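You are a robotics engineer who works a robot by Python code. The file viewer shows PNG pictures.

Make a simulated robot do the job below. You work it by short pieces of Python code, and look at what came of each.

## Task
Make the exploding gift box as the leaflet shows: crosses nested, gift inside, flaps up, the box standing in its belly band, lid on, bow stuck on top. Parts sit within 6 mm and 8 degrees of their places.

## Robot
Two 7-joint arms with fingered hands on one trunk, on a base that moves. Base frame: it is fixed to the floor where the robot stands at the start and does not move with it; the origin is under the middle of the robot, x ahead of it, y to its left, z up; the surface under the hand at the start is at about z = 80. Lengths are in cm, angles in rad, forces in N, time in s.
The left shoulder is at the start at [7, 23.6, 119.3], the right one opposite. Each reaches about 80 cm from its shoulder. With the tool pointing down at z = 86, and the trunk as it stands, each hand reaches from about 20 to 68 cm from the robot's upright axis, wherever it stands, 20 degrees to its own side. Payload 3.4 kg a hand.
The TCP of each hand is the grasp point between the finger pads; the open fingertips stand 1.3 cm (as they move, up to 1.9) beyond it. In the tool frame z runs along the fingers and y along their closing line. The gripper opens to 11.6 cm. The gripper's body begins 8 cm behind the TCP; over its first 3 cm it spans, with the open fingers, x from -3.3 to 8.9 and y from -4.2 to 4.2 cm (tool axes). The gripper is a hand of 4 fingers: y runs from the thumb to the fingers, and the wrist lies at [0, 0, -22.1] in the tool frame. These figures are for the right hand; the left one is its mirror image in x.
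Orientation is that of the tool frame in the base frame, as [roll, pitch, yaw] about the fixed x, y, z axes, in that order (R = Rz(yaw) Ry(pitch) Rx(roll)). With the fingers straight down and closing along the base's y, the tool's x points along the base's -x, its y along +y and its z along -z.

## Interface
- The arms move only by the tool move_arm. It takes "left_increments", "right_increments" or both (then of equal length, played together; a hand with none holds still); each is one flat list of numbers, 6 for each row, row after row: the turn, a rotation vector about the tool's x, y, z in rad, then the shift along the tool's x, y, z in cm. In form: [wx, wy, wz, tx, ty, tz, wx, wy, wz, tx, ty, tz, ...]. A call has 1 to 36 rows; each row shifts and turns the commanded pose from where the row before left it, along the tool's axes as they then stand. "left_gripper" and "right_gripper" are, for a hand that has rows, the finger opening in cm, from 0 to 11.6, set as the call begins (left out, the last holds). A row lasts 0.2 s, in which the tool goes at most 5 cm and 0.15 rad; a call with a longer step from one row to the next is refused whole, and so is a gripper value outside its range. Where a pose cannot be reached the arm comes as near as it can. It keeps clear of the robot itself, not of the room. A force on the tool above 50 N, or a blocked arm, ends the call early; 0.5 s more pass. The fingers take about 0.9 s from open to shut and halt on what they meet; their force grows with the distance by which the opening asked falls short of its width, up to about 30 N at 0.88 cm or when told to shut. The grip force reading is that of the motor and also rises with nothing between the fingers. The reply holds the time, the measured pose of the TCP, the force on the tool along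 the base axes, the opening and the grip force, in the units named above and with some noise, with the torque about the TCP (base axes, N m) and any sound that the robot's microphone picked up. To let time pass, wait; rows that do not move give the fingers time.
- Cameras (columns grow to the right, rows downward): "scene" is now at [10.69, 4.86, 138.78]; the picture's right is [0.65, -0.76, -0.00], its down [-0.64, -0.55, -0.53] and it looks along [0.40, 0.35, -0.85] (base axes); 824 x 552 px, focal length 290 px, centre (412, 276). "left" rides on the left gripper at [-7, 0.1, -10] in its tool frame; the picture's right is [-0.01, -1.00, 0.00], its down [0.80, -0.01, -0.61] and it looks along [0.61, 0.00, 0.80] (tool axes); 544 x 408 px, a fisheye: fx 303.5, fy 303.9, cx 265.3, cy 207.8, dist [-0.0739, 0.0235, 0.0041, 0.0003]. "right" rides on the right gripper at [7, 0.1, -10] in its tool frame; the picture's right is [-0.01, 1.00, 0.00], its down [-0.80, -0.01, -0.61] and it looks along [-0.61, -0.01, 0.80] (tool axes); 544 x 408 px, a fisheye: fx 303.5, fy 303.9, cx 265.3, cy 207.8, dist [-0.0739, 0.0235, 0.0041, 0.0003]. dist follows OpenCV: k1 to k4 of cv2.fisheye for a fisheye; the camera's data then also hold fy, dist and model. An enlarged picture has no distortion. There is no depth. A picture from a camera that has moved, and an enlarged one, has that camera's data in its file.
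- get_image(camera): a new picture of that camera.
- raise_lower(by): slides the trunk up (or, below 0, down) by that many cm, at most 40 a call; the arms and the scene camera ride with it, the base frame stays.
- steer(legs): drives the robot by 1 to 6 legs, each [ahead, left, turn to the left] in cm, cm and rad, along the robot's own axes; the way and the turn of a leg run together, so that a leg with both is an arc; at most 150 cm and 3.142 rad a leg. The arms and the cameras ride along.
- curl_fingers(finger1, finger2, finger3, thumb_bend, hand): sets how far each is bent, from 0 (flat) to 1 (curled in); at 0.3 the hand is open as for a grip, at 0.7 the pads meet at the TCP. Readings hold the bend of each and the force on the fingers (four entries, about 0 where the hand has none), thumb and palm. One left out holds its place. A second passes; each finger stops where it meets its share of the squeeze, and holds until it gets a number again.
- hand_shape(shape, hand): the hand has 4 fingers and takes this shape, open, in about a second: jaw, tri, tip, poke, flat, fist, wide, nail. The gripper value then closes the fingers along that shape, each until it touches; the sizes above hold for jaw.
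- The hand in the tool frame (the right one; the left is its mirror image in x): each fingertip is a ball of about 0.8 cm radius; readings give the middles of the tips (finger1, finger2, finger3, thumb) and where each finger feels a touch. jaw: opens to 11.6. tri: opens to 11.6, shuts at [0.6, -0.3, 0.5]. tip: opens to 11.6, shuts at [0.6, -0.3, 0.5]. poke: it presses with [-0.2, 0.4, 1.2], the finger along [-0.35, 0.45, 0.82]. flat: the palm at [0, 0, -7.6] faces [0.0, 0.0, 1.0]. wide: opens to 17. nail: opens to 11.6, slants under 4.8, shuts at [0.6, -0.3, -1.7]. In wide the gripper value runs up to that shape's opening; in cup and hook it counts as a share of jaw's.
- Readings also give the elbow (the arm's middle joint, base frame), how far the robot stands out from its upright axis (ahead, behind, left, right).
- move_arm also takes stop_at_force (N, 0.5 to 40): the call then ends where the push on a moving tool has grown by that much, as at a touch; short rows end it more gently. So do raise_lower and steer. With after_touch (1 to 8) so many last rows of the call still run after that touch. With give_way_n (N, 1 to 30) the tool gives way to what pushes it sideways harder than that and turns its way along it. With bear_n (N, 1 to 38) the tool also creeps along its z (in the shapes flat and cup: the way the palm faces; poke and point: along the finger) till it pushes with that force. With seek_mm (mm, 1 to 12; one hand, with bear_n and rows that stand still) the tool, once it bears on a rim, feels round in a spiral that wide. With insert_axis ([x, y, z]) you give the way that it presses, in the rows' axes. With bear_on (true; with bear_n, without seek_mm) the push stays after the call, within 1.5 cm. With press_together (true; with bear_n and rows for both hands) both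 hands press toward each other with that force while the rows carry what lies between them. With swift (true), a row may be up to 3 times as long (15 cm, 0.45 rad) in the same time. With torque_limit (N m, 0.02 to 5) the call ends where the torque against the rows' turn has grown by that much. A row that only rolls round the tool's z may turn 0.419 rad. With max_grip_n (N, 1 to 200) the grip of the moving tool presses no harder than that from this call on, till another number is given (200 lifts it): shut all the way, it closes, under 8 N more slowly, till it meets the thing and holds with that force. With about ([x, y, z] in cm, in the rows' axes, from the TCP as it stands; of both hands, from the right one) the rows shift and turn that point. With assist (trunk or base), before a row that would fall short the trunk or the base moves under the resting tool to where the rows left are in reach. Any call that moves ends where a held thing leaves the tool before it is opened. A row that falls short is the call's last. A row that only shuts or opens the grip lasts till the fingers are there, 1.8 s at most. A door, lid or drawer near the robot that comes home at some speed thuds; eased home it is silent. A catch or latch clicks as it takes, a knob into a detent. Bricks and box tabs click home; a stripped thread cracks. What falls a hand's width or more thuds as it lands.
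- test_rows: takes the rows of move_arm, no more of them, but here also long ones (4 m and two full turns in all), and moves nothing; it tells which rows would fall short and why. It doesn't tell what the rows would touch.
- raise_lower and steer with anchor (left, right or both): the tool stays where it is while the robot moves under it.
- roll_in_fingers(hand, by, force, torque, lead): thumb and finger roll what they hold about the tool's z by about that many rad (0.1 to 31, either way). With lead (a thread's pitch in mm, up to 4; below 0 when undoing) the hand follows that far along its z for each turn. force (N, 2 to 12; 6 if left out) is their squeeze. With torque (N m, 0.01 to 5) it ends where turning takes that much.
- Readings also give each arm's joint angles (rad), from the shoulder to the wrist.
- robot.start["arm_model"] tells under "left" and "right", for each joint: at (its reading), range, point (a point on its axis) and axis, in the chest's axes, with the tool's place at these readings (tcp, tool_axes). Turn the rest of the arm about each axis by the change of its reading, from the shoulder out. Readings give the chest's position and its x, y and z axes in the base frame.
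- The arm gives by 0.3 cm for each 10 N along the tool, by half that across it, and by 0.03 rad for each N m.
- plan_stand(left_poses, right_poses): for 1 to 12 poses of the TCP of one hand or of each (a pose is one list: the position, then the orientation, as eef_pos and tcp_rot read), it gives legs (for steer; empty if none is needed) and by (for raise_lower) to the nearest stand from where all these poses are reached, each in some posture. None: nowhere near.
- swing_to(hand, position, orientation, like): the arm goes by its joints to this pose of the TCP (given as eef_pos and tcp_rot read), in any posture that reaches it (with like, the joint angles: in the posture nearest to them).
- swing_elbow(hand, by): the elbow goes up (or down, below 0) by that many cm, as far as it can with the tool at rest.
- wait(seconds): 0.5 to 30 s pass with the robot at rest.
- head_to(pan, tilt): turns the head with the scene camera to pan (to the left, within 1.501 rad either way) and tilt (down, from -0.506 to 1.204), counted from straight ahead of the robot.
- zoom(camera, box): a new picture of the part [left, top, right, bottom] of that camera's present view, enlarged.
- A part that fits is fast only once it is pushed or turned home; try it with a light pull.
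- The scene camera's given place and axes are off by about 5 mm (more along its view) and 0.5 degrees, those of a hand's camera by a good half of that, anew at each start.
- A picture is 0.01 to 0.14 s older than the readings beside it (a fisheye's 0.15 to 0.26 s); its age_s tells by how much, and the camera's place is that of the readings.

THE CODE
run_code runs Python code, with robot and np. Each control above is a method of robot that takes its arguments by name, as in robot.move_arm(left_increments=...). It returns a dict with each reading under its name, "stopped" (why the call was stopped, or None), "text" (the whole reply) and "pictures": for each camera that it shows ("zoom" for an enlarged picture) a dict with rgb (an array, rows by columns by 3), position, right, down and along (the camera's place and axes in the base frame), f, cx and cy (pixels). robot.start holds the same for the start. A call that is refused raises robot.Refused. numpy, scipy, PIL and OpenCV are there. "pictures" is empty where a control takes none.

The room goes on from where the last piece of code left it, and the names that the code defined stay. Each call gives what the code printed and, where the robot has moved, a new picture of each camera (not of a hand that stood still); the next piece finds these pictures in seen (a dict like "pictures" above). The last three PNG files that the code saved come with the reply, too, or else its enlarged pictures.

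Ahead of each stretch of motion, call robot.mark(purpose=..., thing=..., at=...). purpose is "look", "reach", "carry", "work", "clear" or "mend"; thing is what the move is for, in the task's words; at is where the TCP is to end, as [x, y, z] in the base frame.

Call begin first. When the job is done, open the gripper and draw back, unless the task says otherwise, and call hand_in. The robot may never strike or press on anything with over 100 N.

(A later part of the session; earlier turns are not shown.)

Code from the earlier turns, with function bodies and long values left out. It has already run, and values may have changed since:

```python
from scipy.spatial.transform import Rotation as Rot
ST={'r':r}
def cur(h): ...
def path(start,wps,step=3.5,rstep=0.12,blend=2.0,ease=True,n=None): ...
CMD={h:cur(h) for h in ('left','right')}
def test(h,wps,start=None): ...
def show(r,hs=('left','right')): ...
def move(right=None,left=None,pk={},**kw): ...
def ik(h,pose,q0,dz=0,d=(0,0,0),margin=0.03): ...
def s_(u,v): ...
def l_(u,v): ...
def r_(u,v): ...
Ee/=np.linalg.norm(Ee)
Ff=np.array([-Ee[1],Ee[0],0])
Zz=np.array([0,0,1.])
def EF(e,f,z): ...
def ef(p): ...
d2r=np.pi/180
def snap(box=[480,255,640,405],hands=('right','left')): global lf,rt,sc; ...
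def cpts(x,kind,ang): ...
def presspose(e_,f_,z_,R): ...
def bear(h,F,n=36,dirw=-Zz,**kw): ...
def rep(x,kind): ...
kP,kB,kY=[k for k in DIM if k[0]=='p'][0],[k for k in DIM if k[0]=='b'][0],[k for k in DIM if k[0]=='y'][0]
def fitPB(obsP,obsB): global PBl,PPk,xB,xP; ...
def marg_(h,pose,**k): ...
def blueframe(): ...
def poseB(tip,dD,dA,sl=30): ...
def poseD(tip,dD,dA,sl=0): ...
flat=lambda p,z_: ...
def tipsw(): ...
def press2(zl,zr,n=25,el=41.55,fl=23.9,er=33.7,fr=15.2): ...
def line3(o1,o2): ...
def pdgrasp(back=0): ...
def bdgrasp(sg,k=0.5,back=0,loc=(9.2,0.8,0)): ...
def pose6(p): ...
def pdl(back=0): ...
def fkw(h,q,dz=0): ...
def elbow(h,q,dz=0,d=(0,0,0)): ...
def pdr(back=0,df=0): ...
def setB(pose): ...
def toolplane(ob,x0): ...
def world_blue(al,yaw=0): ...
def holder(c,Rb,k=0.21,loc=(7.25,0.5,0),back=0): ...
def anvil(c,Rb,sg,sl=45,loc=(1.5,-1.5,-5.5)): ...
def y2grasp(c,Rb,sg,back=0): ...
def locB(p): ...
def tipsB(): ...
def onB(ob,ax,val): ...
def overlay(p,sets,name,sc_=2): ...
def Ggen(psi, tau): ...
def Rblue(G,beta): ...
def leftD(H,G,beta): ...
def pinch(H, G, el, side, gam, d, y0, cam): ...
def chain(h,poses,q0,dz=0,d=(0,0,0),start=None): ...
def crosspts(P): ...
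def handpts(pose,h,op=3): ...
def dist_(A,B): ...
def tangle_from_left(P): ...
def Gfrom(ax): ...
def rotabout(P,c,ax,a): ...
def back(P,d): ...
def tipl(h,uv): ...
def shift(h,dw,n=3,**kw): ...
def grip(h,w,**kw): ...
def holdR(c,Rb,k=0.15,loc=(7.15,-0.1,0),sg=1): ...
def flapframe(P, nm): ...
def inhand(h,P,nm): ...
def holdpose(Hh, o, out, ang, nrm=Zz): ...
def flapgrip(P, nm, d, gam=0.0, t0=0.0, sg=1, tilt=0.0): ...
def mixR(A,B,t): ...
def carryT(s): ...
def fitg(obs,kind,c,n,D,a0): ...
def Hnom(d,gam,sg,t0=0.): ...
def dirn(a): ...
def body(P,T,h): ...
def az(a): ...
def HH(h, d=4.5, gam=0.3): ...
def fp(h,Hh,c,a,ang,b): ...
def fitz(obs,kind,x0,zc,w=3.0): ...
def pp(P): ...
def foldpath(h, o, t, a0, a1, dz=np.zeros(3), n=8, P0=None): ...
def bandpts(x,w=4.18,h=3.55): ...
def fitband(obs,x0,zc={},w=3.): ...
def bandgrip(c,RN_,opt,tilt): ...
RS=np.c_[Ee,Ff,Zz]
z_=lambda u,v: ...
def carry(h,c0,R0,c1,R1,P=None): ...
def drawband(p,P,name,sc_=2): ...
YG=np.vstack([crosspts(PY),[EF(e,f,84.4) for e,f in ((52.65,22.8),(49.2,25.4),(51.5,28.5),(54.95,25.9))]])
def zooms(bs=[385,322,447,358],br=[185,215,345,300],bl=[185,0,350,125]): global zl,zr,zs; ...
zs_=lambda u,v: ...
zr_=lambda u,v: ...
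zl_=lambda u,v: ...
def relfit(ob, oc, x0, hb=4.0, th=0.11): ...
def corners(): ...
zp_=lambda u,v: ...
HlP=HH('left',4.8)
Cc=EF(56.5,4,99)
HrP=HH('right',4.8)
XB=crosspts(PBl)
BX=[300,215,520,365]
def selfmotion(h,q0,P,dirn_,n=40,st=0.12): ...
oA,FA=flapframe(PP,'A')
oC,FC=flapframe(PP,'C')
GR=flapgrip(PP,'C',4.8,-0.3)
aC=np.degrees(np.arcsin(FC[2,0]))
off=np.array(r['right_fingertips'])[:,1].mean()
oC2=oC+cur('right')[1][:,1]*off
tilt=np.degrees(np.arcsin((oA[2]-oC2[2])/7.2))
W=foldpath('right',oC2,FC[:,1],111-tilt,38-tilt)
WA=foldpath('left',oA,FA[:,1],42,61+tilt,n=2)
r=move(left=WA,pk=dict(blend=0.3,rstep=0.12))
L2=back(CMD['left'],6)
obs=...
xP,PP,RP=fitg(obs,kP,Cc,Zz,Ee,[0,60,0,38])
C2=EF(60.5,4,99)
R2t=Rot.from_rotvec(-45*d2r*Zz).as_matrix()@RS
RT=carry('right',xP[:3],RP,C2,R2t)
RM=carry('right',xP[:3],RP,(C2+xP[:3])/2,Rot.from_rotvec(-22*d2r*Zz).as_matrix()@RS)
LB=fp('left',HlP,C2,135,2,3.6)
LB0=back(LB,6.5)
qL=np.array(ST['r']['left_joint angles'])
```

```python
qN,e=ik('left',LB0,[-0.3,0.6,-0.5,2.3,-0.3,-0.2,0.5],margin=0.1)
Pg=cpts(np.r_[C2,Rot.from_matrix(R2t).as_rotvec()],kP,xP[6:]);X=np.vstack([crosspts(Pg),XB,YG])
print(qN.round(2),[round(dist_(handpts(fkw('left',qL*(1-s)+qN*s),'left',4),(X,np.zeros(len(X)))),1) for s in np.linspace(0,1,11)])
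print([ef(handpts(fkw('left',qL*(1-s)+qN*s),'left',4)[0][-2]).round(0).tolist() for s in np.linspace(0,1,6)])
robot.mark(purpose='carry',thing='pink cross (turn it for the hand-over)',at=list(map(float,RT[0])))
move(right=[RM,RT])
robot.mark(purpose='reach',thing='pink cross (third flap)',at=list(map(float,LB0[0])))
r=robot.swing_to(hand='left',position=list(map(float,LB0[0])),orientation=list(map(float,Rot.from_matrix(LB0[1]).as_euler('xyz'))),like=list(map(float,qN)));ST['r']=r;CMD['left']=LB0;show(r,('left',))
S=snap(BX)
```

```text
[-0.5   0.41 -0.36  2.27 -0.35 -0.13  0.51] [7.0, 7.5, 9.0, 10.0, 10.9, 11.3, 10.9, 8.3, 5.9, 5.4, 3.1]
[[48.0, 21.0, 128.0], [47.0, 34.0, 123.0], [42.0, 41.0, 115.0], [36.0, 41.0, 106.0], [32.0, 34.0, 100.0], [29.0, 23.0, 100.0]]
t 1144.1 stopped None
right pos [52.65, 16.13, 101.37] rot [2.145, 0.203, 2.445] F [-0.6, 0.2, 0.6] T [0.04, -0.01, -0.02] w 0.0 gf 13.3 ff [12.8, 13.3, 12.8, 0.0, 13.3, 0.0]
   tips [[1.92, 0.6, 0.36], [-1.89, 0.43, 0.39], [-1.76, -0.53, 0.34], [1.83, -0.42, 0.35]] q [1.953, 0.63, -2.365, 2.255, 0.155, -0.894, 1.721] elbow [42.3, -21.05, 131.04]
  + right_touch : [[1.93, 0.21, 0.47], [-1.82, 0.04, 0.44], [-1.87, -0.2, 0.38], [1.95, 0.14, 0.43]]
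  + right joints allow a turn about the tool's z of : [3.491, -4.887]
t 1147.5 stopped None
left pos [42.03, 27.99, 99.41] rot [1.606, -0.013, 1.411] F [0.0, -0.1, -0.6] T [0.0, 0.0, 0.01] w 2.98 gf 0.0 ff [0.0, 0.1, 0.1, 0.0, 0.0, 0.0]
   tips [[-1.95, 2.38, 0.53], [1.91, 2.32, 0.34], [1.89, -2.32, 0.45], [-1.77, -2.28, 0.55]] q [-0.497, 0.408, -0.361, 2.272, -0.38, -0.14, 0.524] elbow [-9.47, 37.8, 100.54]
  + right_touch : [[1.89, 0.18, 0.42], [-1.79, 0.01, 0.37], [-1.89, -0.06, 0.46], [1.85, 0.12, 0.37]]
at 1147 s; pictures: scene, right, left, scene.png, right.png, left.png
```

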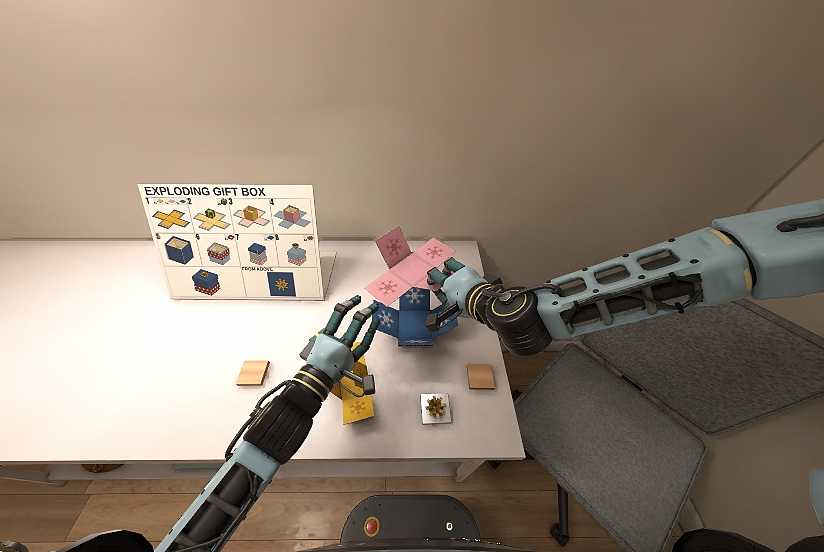

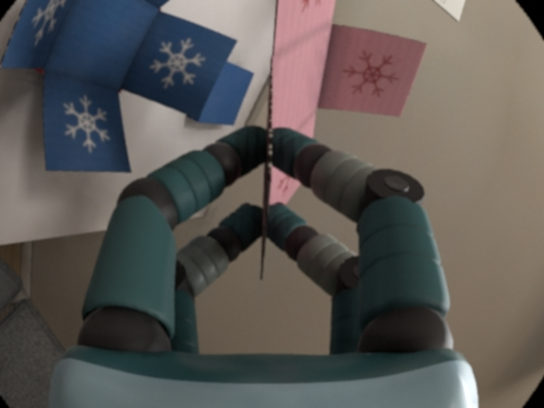

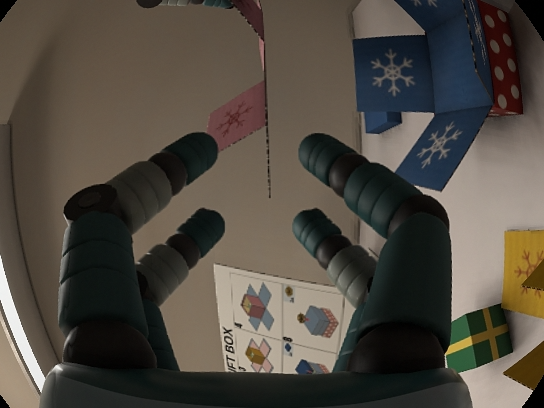

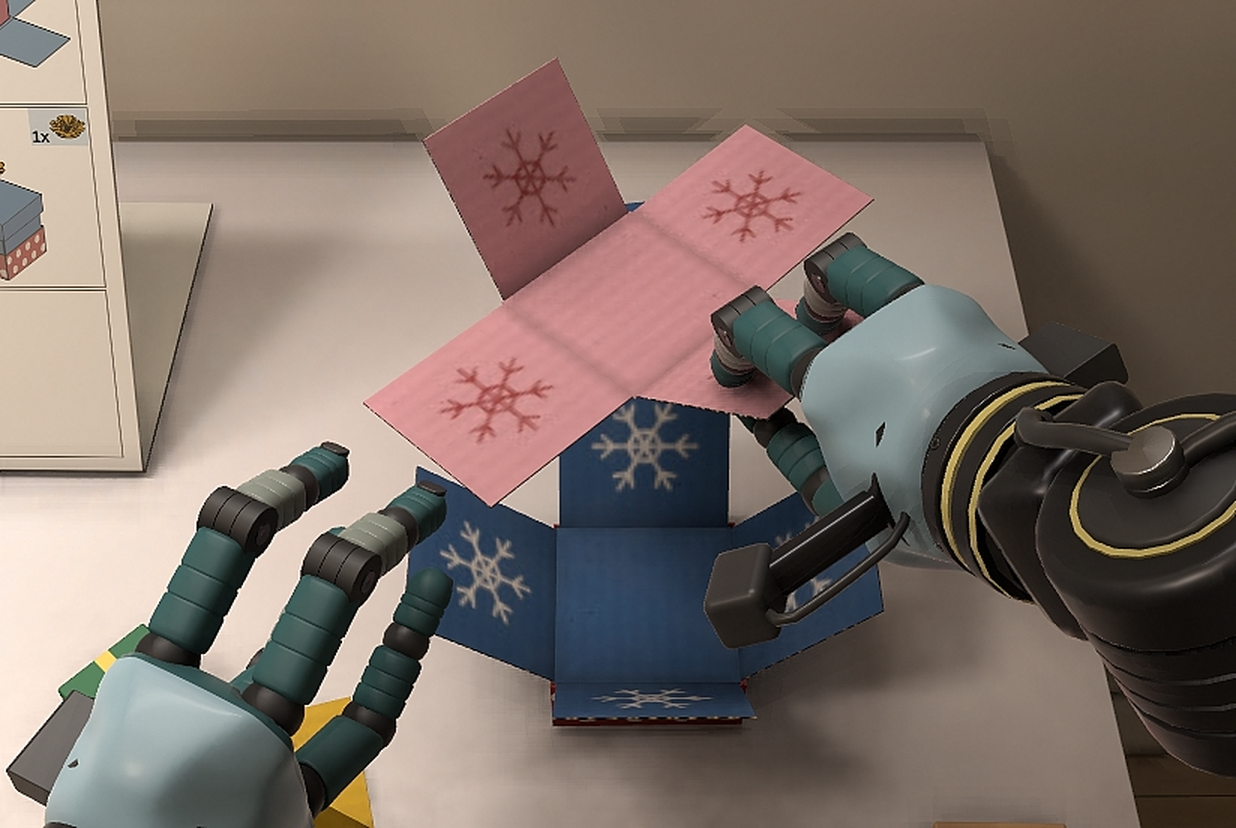

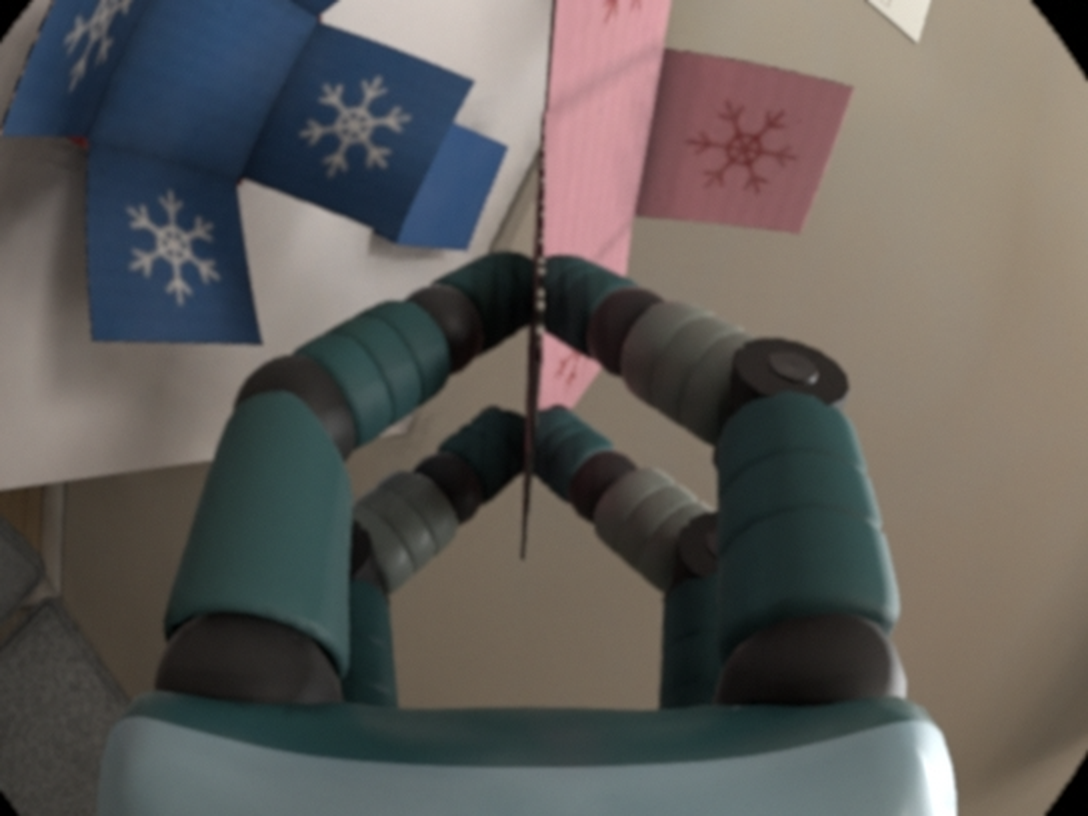

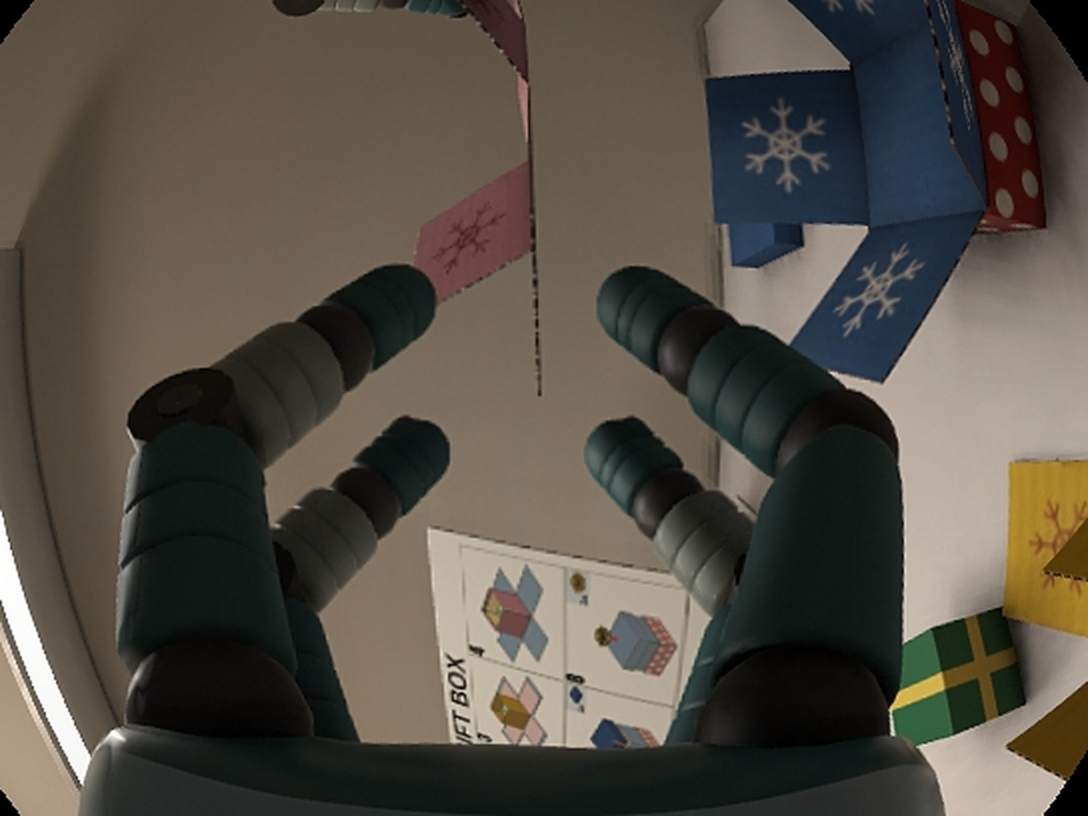

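```python
obs={'DtA':[s_(745,125)],'DtC':[s_(873,200)],'AhD':[s_(628,211),r_(637,216),l_(528,161)],'AhB':[s_(504,300),r_(667,48),l_(532,250)],'CtD':[r_(522,558)],'BhC':[s_(634,396),l_(528,82)],'BtA':[s_(362,403),l_(540,395)],'BtC':[s_(492,506)],'AtB':[s_(422,141),r_(854,86)],'AtD':[s_(556,57),r_(800,234),l_(417,231)]}
xP,PP,RP=fitg(obs,kP,C2,Zz,az(-45),[0,55,0,33])
GL=flapgrip(PP,'B',4.8,0.3);print(pp(GL))
oC,FC=flapframe(PP,'C');W=foldpath('right',oC,FC[:,1],np.degrees(xP[9]),61,n=3)
print(dist_(handpts(GL,'left',0),handpts(W[-1],'right',3)),dist_(handpts(GL,'left',0),handpts(cur('right'),'right',0)));test('right',W+[back(W[-1],6)])
robot.mark(purpose='reach',thing='pink cross (third flap)',at=list(map(float,GL[0])))
move(left=[GL],pk=dict(step=2.5))
r=grip('left',0,max_grip_n=14);print(np.array(r['left_fingertips'])[:,1].mean(),r['right_force'])
robot.mark(purpose='work',thing='pink cross: leave the second flap raised',at=list(map(float,W[-1][0])))
r=move(right=W,pk=dict(blend=0.3,rstep=0.12));print(r['left_force'])
R2=back(CMD['right'],6)
robot.mark(purpose='clear',thing='pink cross',at=list(map(float,R2[0])))
grip('right',3.2)
S=snap(BX)
```

```text
[0.06 0.05 0.05 0.02 0.08 0.06 0.05 0.05 0.03 0.01 0.29 0.11 0.05 0.05 0.04 0.06 0.02 0.1  0.07]
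pink c [60.49  3.8  98.73] n [0.03 0.02 1.  ] D [ 0.7  -0.71 -0.01] ang DABC [ 2. 57.  1. 30.]
   {'DhC': [60.5, -1.2, 98.8], 'DhA': [65.5, 3.7, 98.6], 'BhC': [55.5, 3.9, 98.9], 'BhA': [60.4, 8.8, 98.6], 'DtC': [65.5, -6.2, 99.1], 'DtA': [70.5, -1.3, 98.8], 'CtD': [56.1, -5.4, 102.6], 'CtB': [51.2, -0.5, 102.6]}
p [54.58  9.78 98.82] z [ 0.88 -0.47 -0.02] y [0.04 0.02 1.  ] x [ 0.47  0.88 -0.03]
5.3770501587927315 5.258196584194348
every row is in reach
right fingertips at the last pose, as now bent (base frame): [[49.7, 18.1, 107.5], [52.7, 16.0, 108.5], [52.3, 15.1, 108.1], [49.3, 17.2, 107.1]]
t 1148.9 stopped None
left pos [48.62, 26.67, 98.84] rot [1.592, 0.026, 1.406] F [0.8, 0.5, 0.2] T [0.01, 0.01, 0.01] w 2.98 gf 0.1 ff [0.1, 0.0, 0.0, 0.0, 0.0, 0.1]
   tips [[-1.95, 2.38, 0.53], [1.91, 2.32, 0.34], [1.89, -2.32, 0.45], [-1.77, -2.28, 0.55]] q [-0.234, 0.325, -0.459, 2.07, -0.335, -0.183, 0.532] elbow [-3.11, 37.38, 98.05]
  + right_touch : [[1.89, 0.26, 0.35], [-1.78, -0.01, 0.45], [-1.98, -0.13, 0.41], [1.92, 0.18, 0.35]]
  + left joints allow a turn about the tool's z of : [4.887, -2.967]
left w 0.0 [11.3, 9.6, 9.7, 0.0, 11.3, 0.1] F [-0.1, -0.6, -0.1] None
0.07250000000000004 [0.5, -0.6, 0.1]
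t 1152.7 stopped None
right pos [53.71, 17.85, 102.93] rot [2.694, 0.29, 2.584] F [0.3, 0.0, -0.2] T [0.01, -0.03, 0.01] w 0.0 gf 13.8 ff [12.1, 14.5, 13.1, 0.1, 14.0, 0.0]
   tips [[1.92, 0.6, 0.36], [-1.89, 0.43, 0.39], [-1.76, -0.53, 0.34], [1.86, -0.38, 0.44]] q [2.082, 0.394, -2.164, 1.93, 1.318, -0.93, 0.859] elbow [41.53, -14.76, 135.67]
  + left_touch : [[-1.88, 0.07, 0.57], [1.93, 0.2, 0.42], [1.78, 0.15, 0.47], [-1.79, -0.01, 0.37]]
  + right_touch : [[1.95, 0.14, 0.38], [-1.79, 0.0, 0.4], [-1.83, -0.08, 0.42], [1.73, 0.05, 0.38]]
  + right joints allow a turn about the tool's z of : [2.269, -3.84]
[-0.2, 1.2, 0.3]
right w 3.17 [0.0, 0.0, 0.0, 0.0, 0.0, 0.0] F [0.5, 0.5, -0.8] None
at 1154 s; pictures: scene, right, left, scene.png, right.png, left.png
```

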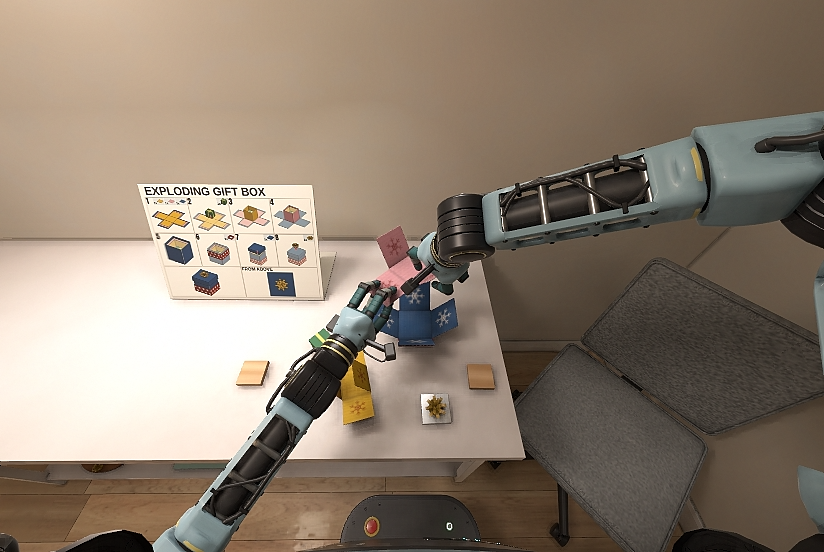

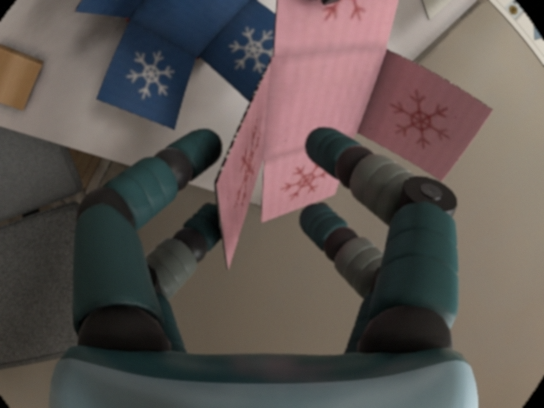

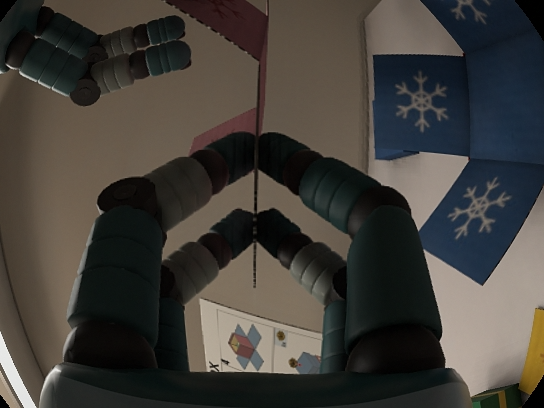

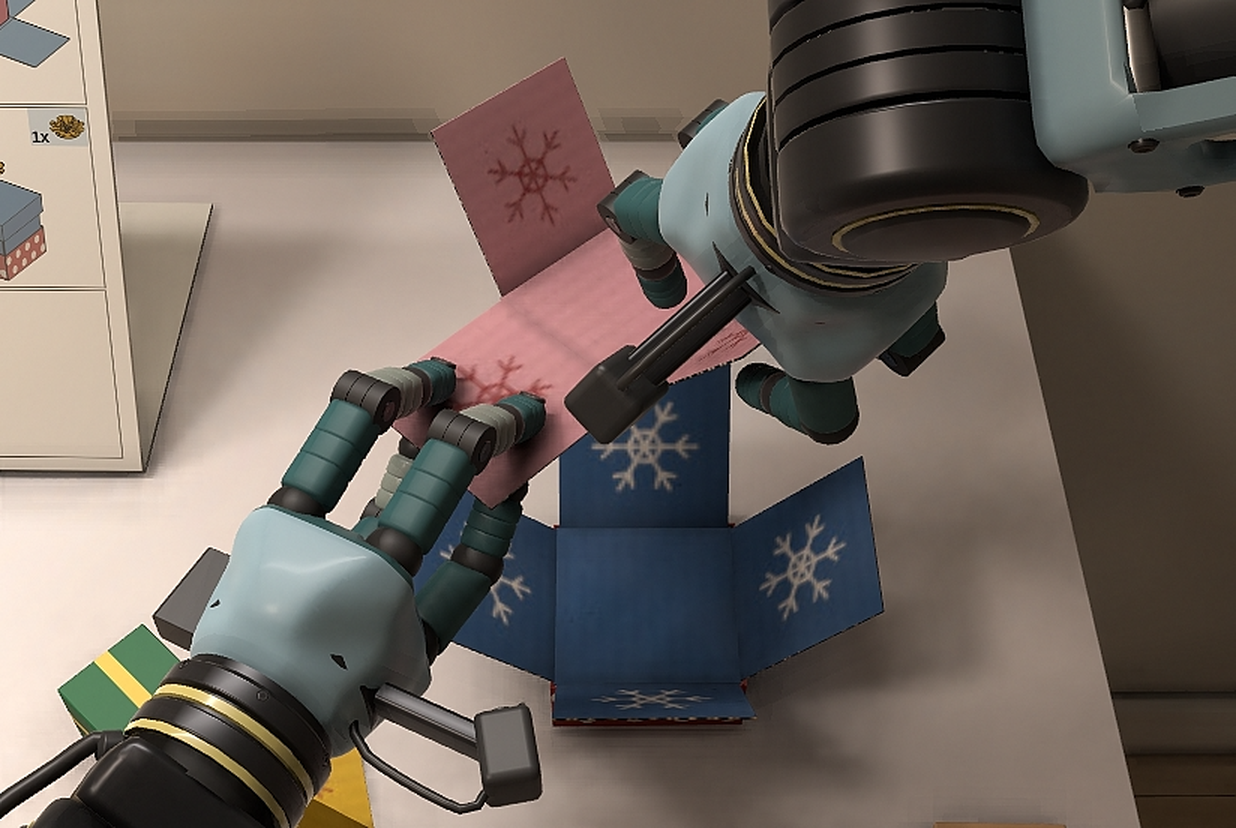

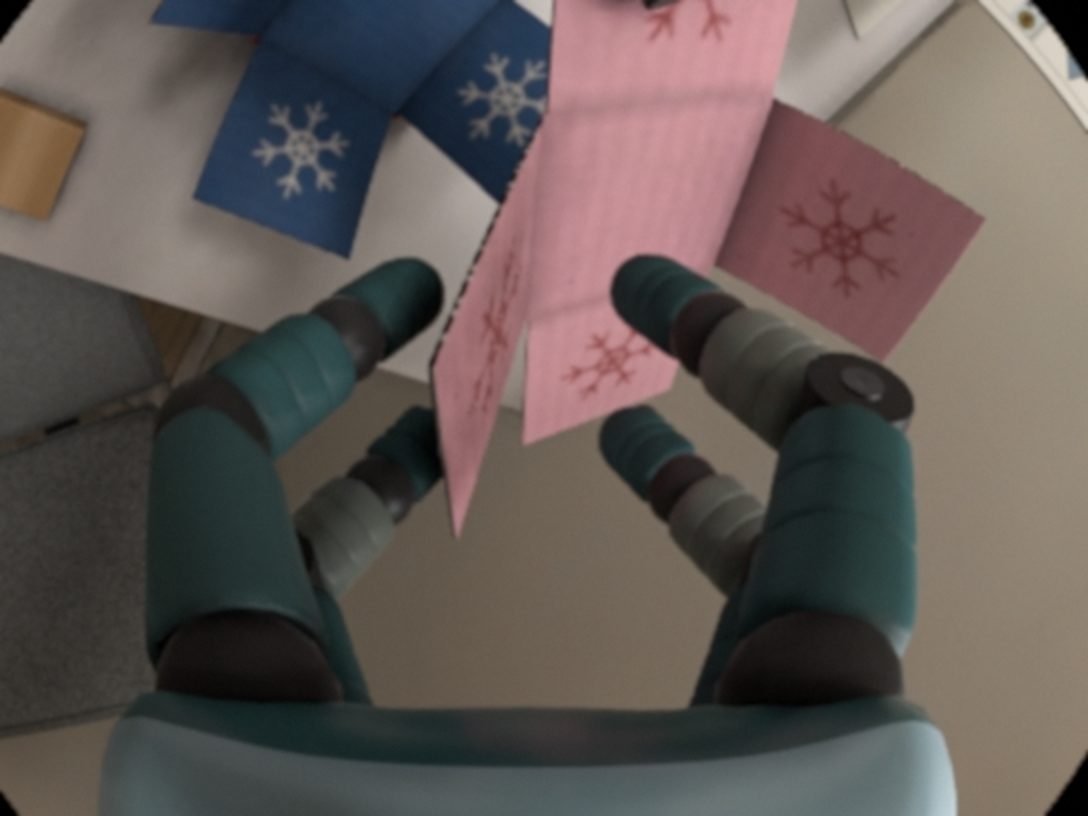

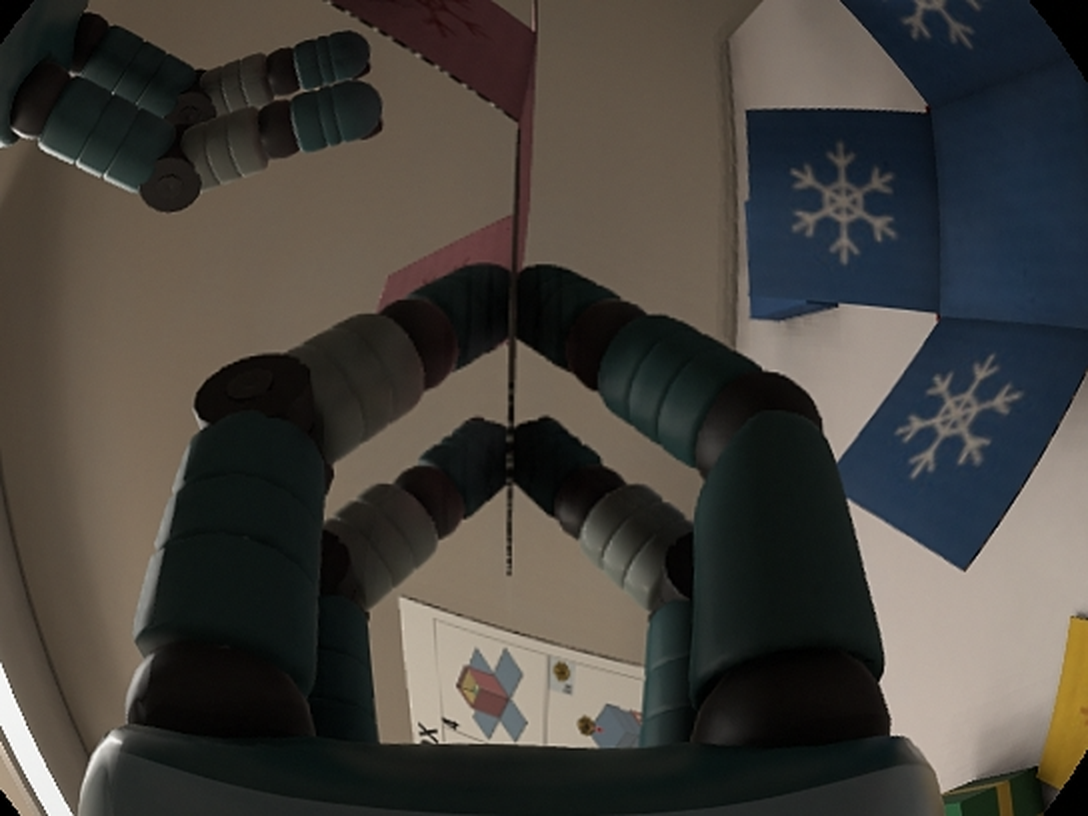

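```python
R2=back(CMD['right'],5.5);R2=(R2[0]-0.6*R2[1][:,1],R2[1])
Cc=EF(56.5,3.5,99)
LT=fp('left',HlP,Cc,90,4,3.6);LM=fp('left',HlP,(Cc+C2)/2,112,3,3.6)
RD=fp('right',HrP,Cc,-90,1,3.6);RD0=back(RD,7)
WR=[(Cc+az(-108)*15.5+Zz*7,mixR(R2[1],RD0[1],0.5)),RD0]
Wf=foldpath('right',Cc-3.6*Ff,Ee,1,110,P0=RD,n=4);Wl=foldpath('left',Cc+3.6*Ff,-Ee,4,110,P0=LT,n=4)
print(chain('right',[R2]+WR+[RD]+Wf,ST['r']['right_joint angles'],start=cur('right')));print(chain('left',[LM,LT]+Wl,ST['r']['left_joint angles'],start=cur('left')))
test('right',[R2]+WR+[RD]);test('left',[LM,LT]+Wl[:2])
```

```text
[(0.46, 0.0, [2.2, 0.47, -2.11, 2.05, 1.42, -1.01, 0.83]), (0.27, 0.0, [2.05, 1.38, -2.28, 2.25, 1.68, -0.35, -0.3]), (0.3, 0.0, [0.3, 0.86, -0.55, 1.5, 2.56, -1.01, -1.77]), (0.4, 0.0, [0.4, 0.72, -0.66, 1.49, 2.46, -0.88, -1.72]), (0.74, 0.0, [0.74, 0.93, -0.92, 1.78, 1.91, -0.74, -1.09]), (0.64, 0.0, [1.08, 0.81, -1.1, 1.87, 1.38, -1.1, -0.57]), (0.47, 0.0, [1.35, 0.5, -1.29, 1.75, 1.17, -1.54, -0.39]), (0.3, 0.0, [1.66, 0.11, -1.7, 1.43, 1.29, -1.71, -0.34])]
[(0.57, 0.0, [0.22, 0.89, -0.77, 1.94, -0.08, 0.12, 0.83]), (0.91, 0.0, [0.67, 0.92, -1.1, 1.6, -0.27, 0.64, 1.18]), (0.66, 0.0, [1.33, 1.03, -1.65, 1.85, -0.95, 0.42, 2.01]), (0.3, 0.0, [2.04, 0.7, -2.24, 1.9, -1.31, 0.5, 2.7]), (0.13, 0.0, [2.17, 0.29, -2.24, 1.73, -1.3, 0.87, 2.88]), (0.18, 0.0, [2.11, -0.14, -2.26, 1.38, -1.23, 1.27, 2.82])]
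every row is in reach
right fingertips at the last pose, as now bent (base frame): [[53.0, 14.0, 101.5], [56.8, 14.1, 101.5], [56.8, 14.0, 96.7], [53.1, 13.9, 96.7]]
every row is in reach
left fingertips at the last pose, as now bent (base frame): [[49.2, 25.7, 102.5], [52.4, 27.4, 103.6], [52.1, 28.3, 103.0], [48.9, 26.7, 102.0]]
at 1154 s; pictures: scene
```

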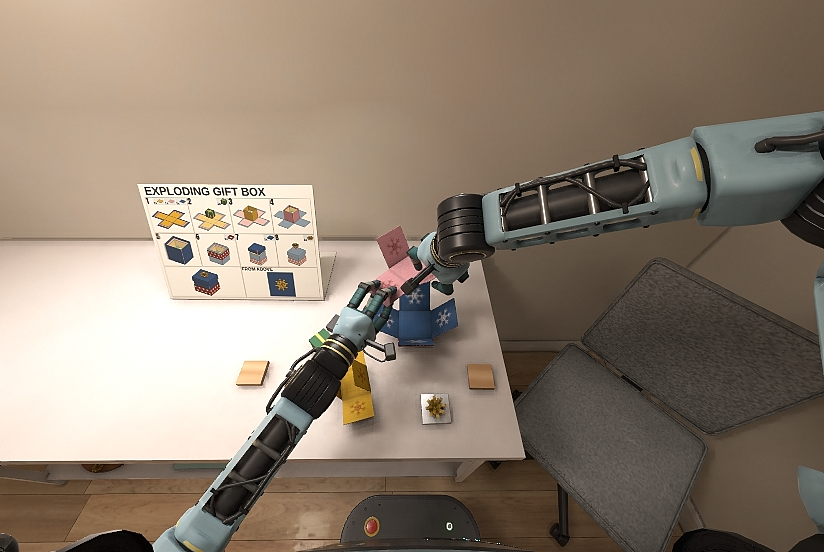

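```python
best=None
for mid in (EF(55,-9,106),EF(56,-10,105),EF(57,-9,106)):
  for s in (0.5,0.65):
    WR=[(mid,mixR(R2[1],RD0[1],s)),RD0];ps=path(R2,WR,step=2,rstep=0.1)
    c=chain('right',ps,[2.2,0.47,-2.11,2.05,1.42,-1.01,0.83],start=R2);print(ef(mid),s,max(x[2][1] for x in c),c[-1])
WR=[(EF(56,-10,105.5),mixR(R2[1],RD0[1],0.6)),RD0]
n=len(path(R2,WR));pl=path(CMD['left'],[LM,LT],n=n);X0=crosspts(cpts(xP[:6],kP,np.array([2,55,1,50])*d2r));PL=CMD['left']
print([round(dist_(handpts(a,'right',4),((X0-PL[0])@PL[1]@b[1].T+b[0],np.zeros(len(X0)))),1) for a,b in zip(path(R2,WR),pl)])
```

```text
[ 55.  -9. 106.] 0.5 1.29 (0.3, 0.0, [0.3, 0.86, -0.55, 1.5, 2.56, -1.01, -1.77])
[ 55.  -9. 106.] 0.65 1.28 (0.3, 0.0, [0.3, 0.86, -0.55, 1.5, 2.56, -1.01, -1.77])
[ 56. -10. 105.] 0.5 1.28 (0.3, 0.0, [0.3, 0.86, -0.55, 1.5, 2.56, -1.01, -1.77])
[ 56. -10. 105.] 0.65 1.27 (0.3, 0.0, [0.3, 0.86, -0.55, 1.5, 2.56, -1.01, -1.77])
[ 57.  -9. 106.] 0.5 1.25 (0.3, 0.0, [0.3, 0.86, -0.55, 1.5, 2.56, -1.01, -1.77])
[ 57.  -9. 106.] 0.65 1.24 (0.3, 0.0, [0.3, 0.86, -0.55, 1.5, 2.56, -1.01, -1.77])
[2.2, 2.3, 2.3, 2.0, 2.9, 4.2, 5.3, 4.6, 3.4, 2.5, 2.5, 2.9, 3.2]
at 1154 s; pictures: none, as the robot has not moved
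```

```python
robot.mark(purpose='clear',thing='pink cross',at=list(map(float,R2[0])))
move(right=[R2])
robot.mark(purpose='reach',thing='pink cross (last flap)',at=list(map(float,RD0[0])))
move(right=WR,left=[LM,LT],right_gripper=4.0)
S=snap(BX)
```

```text
t 1155.2 stopped None
right pos [50.9, 15.96, 107.6] rot [2.692, 0.29, 2.584] F [0.4, -0.2, 0.4] T [-0.02, 0.0, 0.01] w 3.19 gf 0.0 ff [0.0, 0.1, 0.0, 0.0, 0.0, 0.1]
   tips [[1.88, 2.36, 0.44], [-1.89, 2.38, 0.46], [-1.84, -2.36, 0.48], [1.85, -2.41, 0.47]] q [2.194, 0.492, -2.103, 2.07, 1.403, -1.014, 0.841] elbow [39.98, -17.81, 137.52]
  + left_touch : [[-1.76, 0.04, 0.51], [1.87, 0.25, 0.39], [1.82, 0.09, 0.4], [-1.81, -0.01, 0.29]]
  + right joints allow a turn about the tool's z of : [2.269, -3.84]
t 1158.4 stopped None
right pos [55.01, 6.37, 99.32] rot [1.588, 0.008, -3.121] F [0.0, -0.1, -0.4] T [0.01, 0.04, 0.01] w 3.95 gf 0.0 ff [0.1, 0.1, 0.0, 0.1, 0.1, 0.0]
   tips [[1.93, 2.81, 0.41], [-1.88, 2.87, 0.41], [-1.89, -2.91, 0.47], [1.89, -2.83, 0.51]] q [0.461, 1.002, -0.86, 1.518, 2.85, -0.93, -1.958] elbow [31.61, -31.95, 110.31]
left pos [49.58, 29.37, 99.43] rot [1.634, -0.022, 0.623] F [0.1, -0.2, -0.3] T [-0.03, -0.02, -0.03] w 0.0 gf 14.9 ff [15.9, 10.8, 11.2, 0.0, 15.7, 0.1]
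   tips [[-1.93, 0.53, 0.4], [1.87, 0.76, 0.4], [1.89, -0.41, 0.38], [-1.8, -0.6, 0.41]] q [0.771, 0.949, -1.258, 1.606, -0.103, 0.63, 1.061] elbow [9.1, 54.93, 112.06]
  + left_touch : [[-1.78, 0.2, 0.39], [1.88, 0.23, 0.33], [1.79, 0.09, 0.53], [-1.92, 0.03, 0.34]]
  + left joints allow a turn about the tool's z of : [4.712, -2.618]
  + right joints allow a turn about the tool's z of : [4.887, -1.396]
at 1158 s; pictures: scene, right, left, scene.png, right.png, left.png
```

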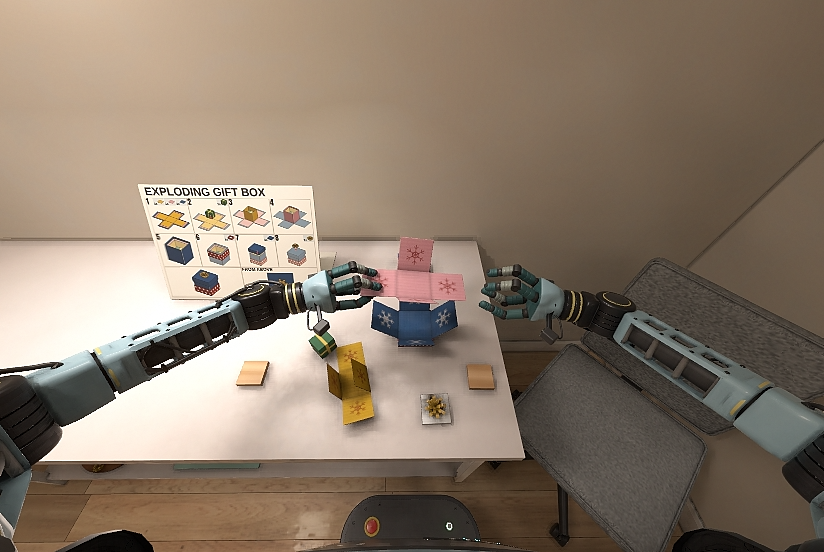

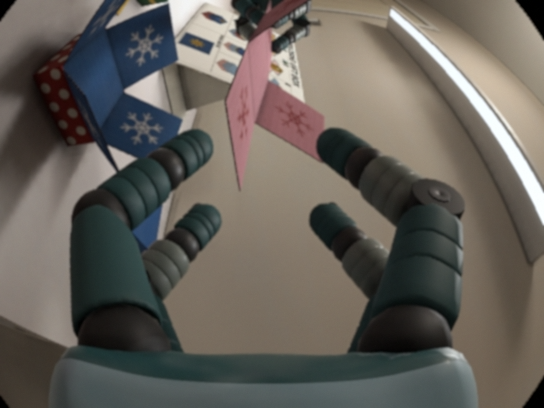

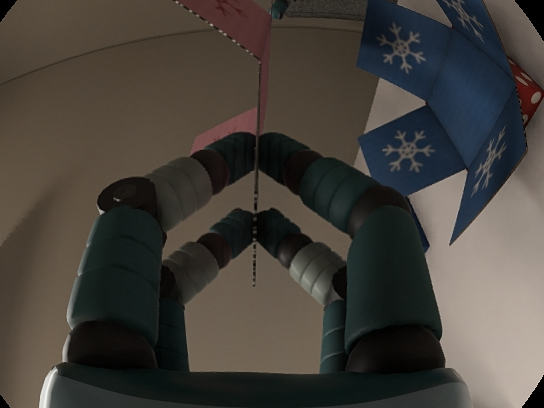

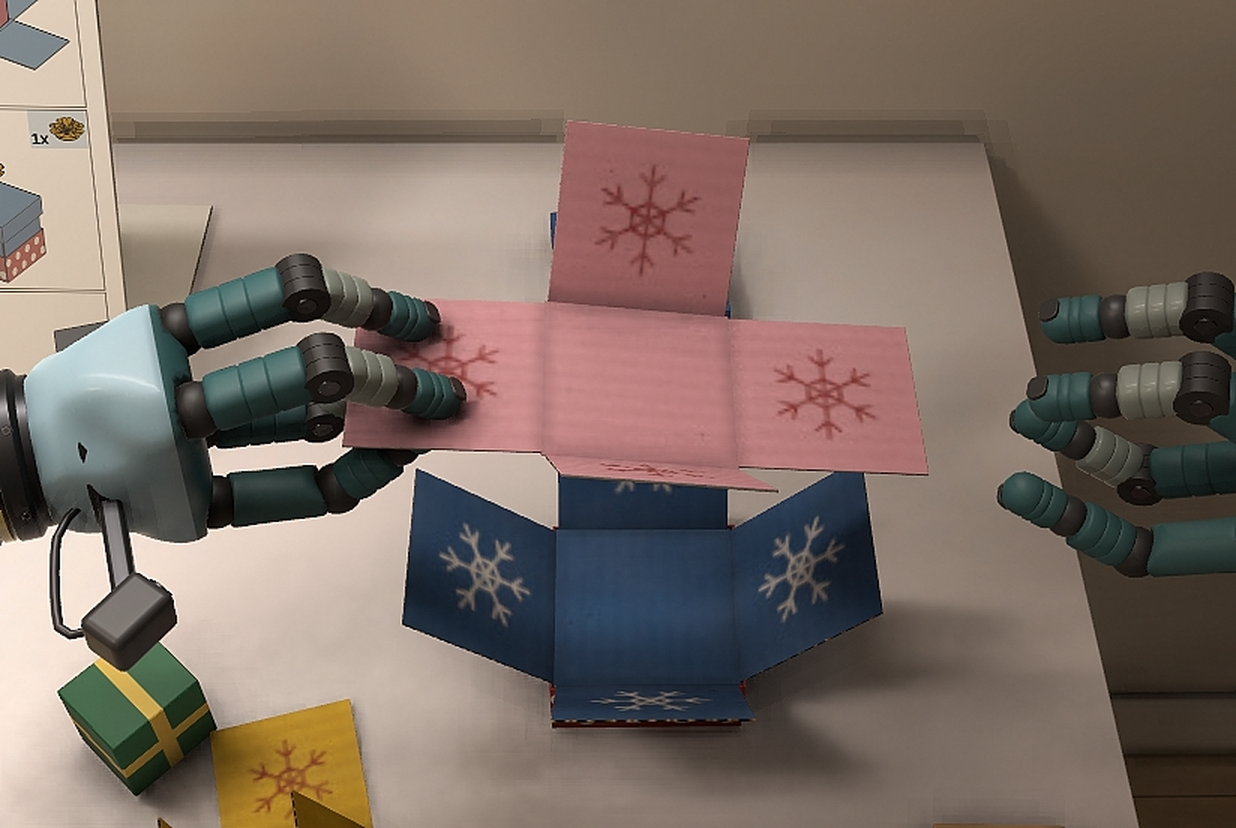

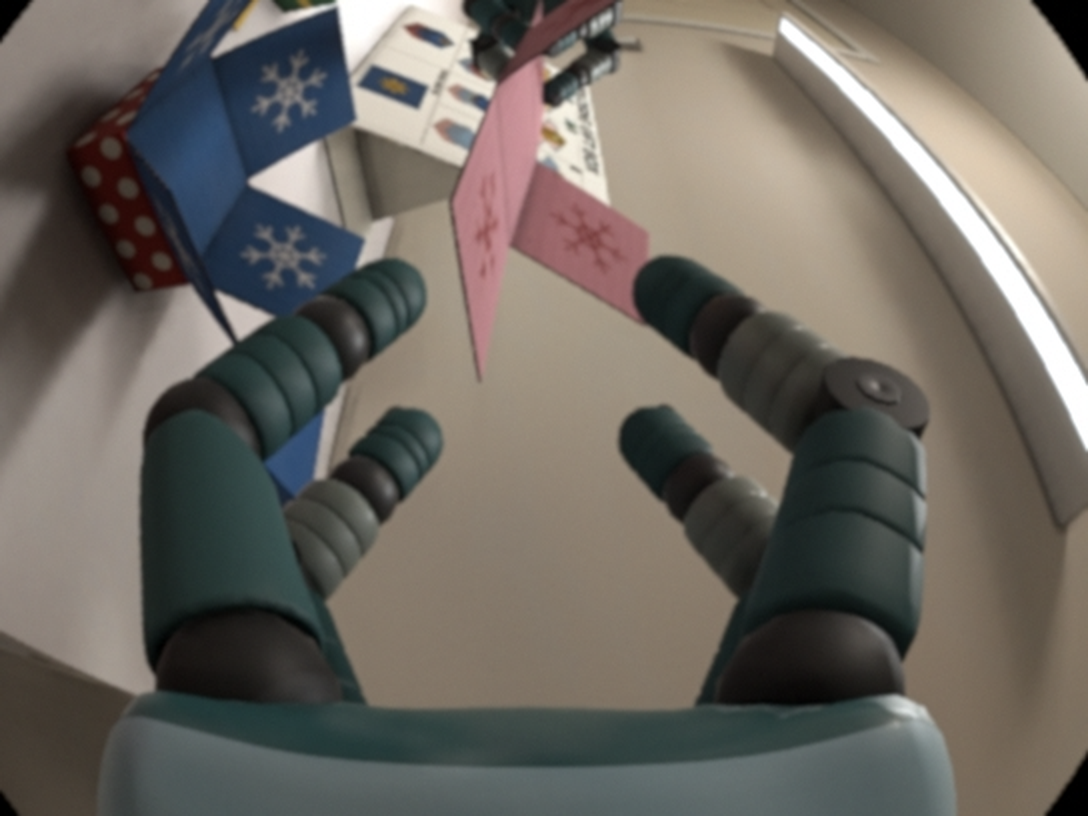

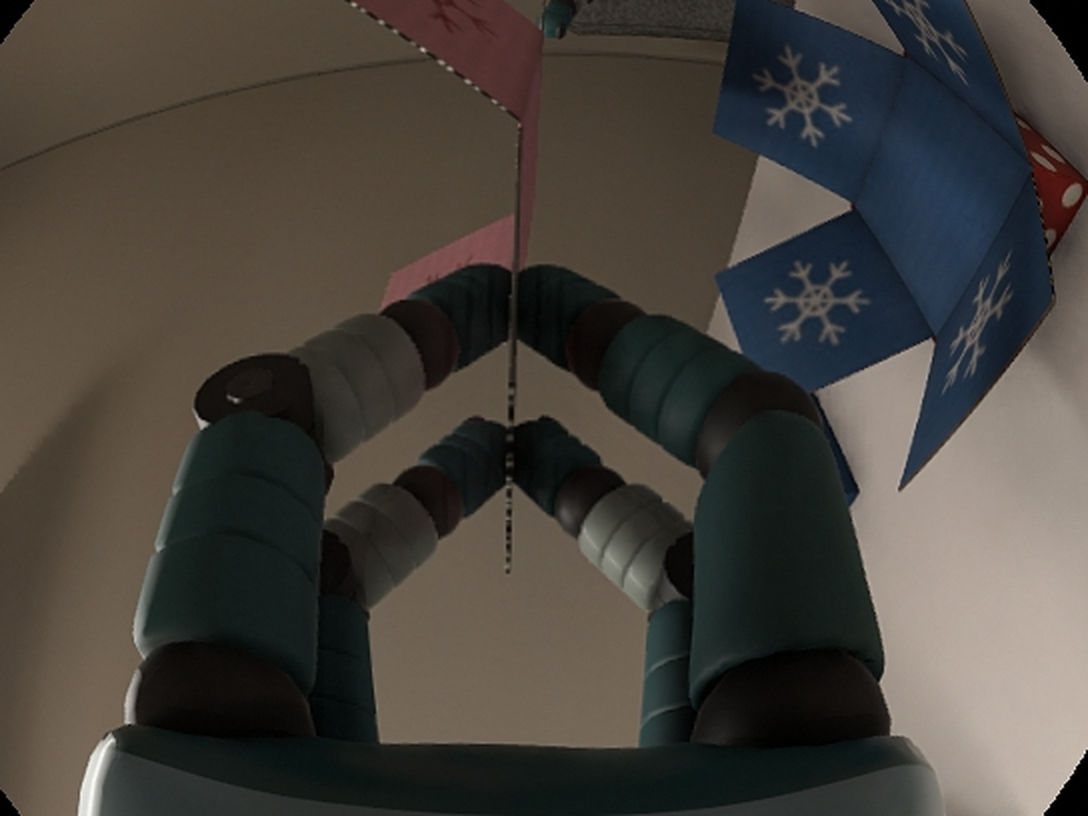

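```python
obs={'AtB':[s_(567,121)],'AtD':[s_(750,139),l_(391,275)],'AhB':[s_(548,302),r_(538,163)],'AhD':[s_(727,318),r_(511,245),l_(514,215)],'DtA':[s_(905,327),r_(481,381)],'DtC':[s_(928,474),r_(451,205)],'CtB':[s_(561,475)],'CtD':[s_(778,491)],'BtC':[s_(342,446)],'BhC':[s_(541,452),l_(521,124)],'BtA':[l_(508,573)]}
xP,PP,RP=fitg(obs,kP,Cc,Zz,az(-90),[0,55,-3,50])
oBp,FB=flapframe(PP,'B');oD,FD=flapframe(PP,'D');print(ef(oBp),ef(oD),inhand('left',PP,'B'))
aD=np.degrees(np.arcsin(FD[2,0]));GR=flapgrip(PP,'D',5.0,-0.3,tilt=-0.0);print(aD,pp(GR))
W=foldpath('right',oD,FD[:,1],aD,110,dz=(oBp[2]-oD[2])*Zz,P0=GR);test('right',[GR]+W)
```

```text
[0.07 0.1  0.05 0.06 0.17 0.14 0.05 0.7  0.01 0.05 0.03 0.09 0.03 0.03 0.05 0.06 0.07 0.01]
pink c [56.48  3.63 98.69] n [-0.04 -0.14  0.99] D [ 0.   -0.99 -0.14] ang DABC [ 2. 57. -4. 50.]
   {'DhC': [53.0, 0.1, 98.0], 'DhA': [60.0, 0.0, 98.3], 'BhC': [53.0, 7.2, 99.0], 'BhA': [60.0, 7.2, 99.3], 'DtC': [53.0, -7.0, 97.3], 'DtA': [60.0, -7.0, 97.6], 'CtD': [48.1, -0.6, 103.2], 'CtB': [48.1, 6.4, 104.2]}
[56.47  7.19 99.19] [56.49  0.06 98.18] (array([ 4.77,  0.11, -0.1 ]), array([[ 0.29,  0.  , -0.96],
       [-0.96, -0.04, -0.29],
       [-0.04,  1.  , -0.01]]))
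-6.0377693965436805 p [56.49 -4.91 97.66] z [0.29 0.95 0.11] y [-0.04 -0.11  0.99] x [-0.95  0.3  -0.01]
every row is in reach
right fingertips at the last pose, as now bent (base frame): [[50.3, 21.5, 102.0], [53.6, 22.9, 103.1], [55.2, 17.9, 105.0], [52.0, 16.5, 103.8]]
at 1158 s; pictures: scene
```

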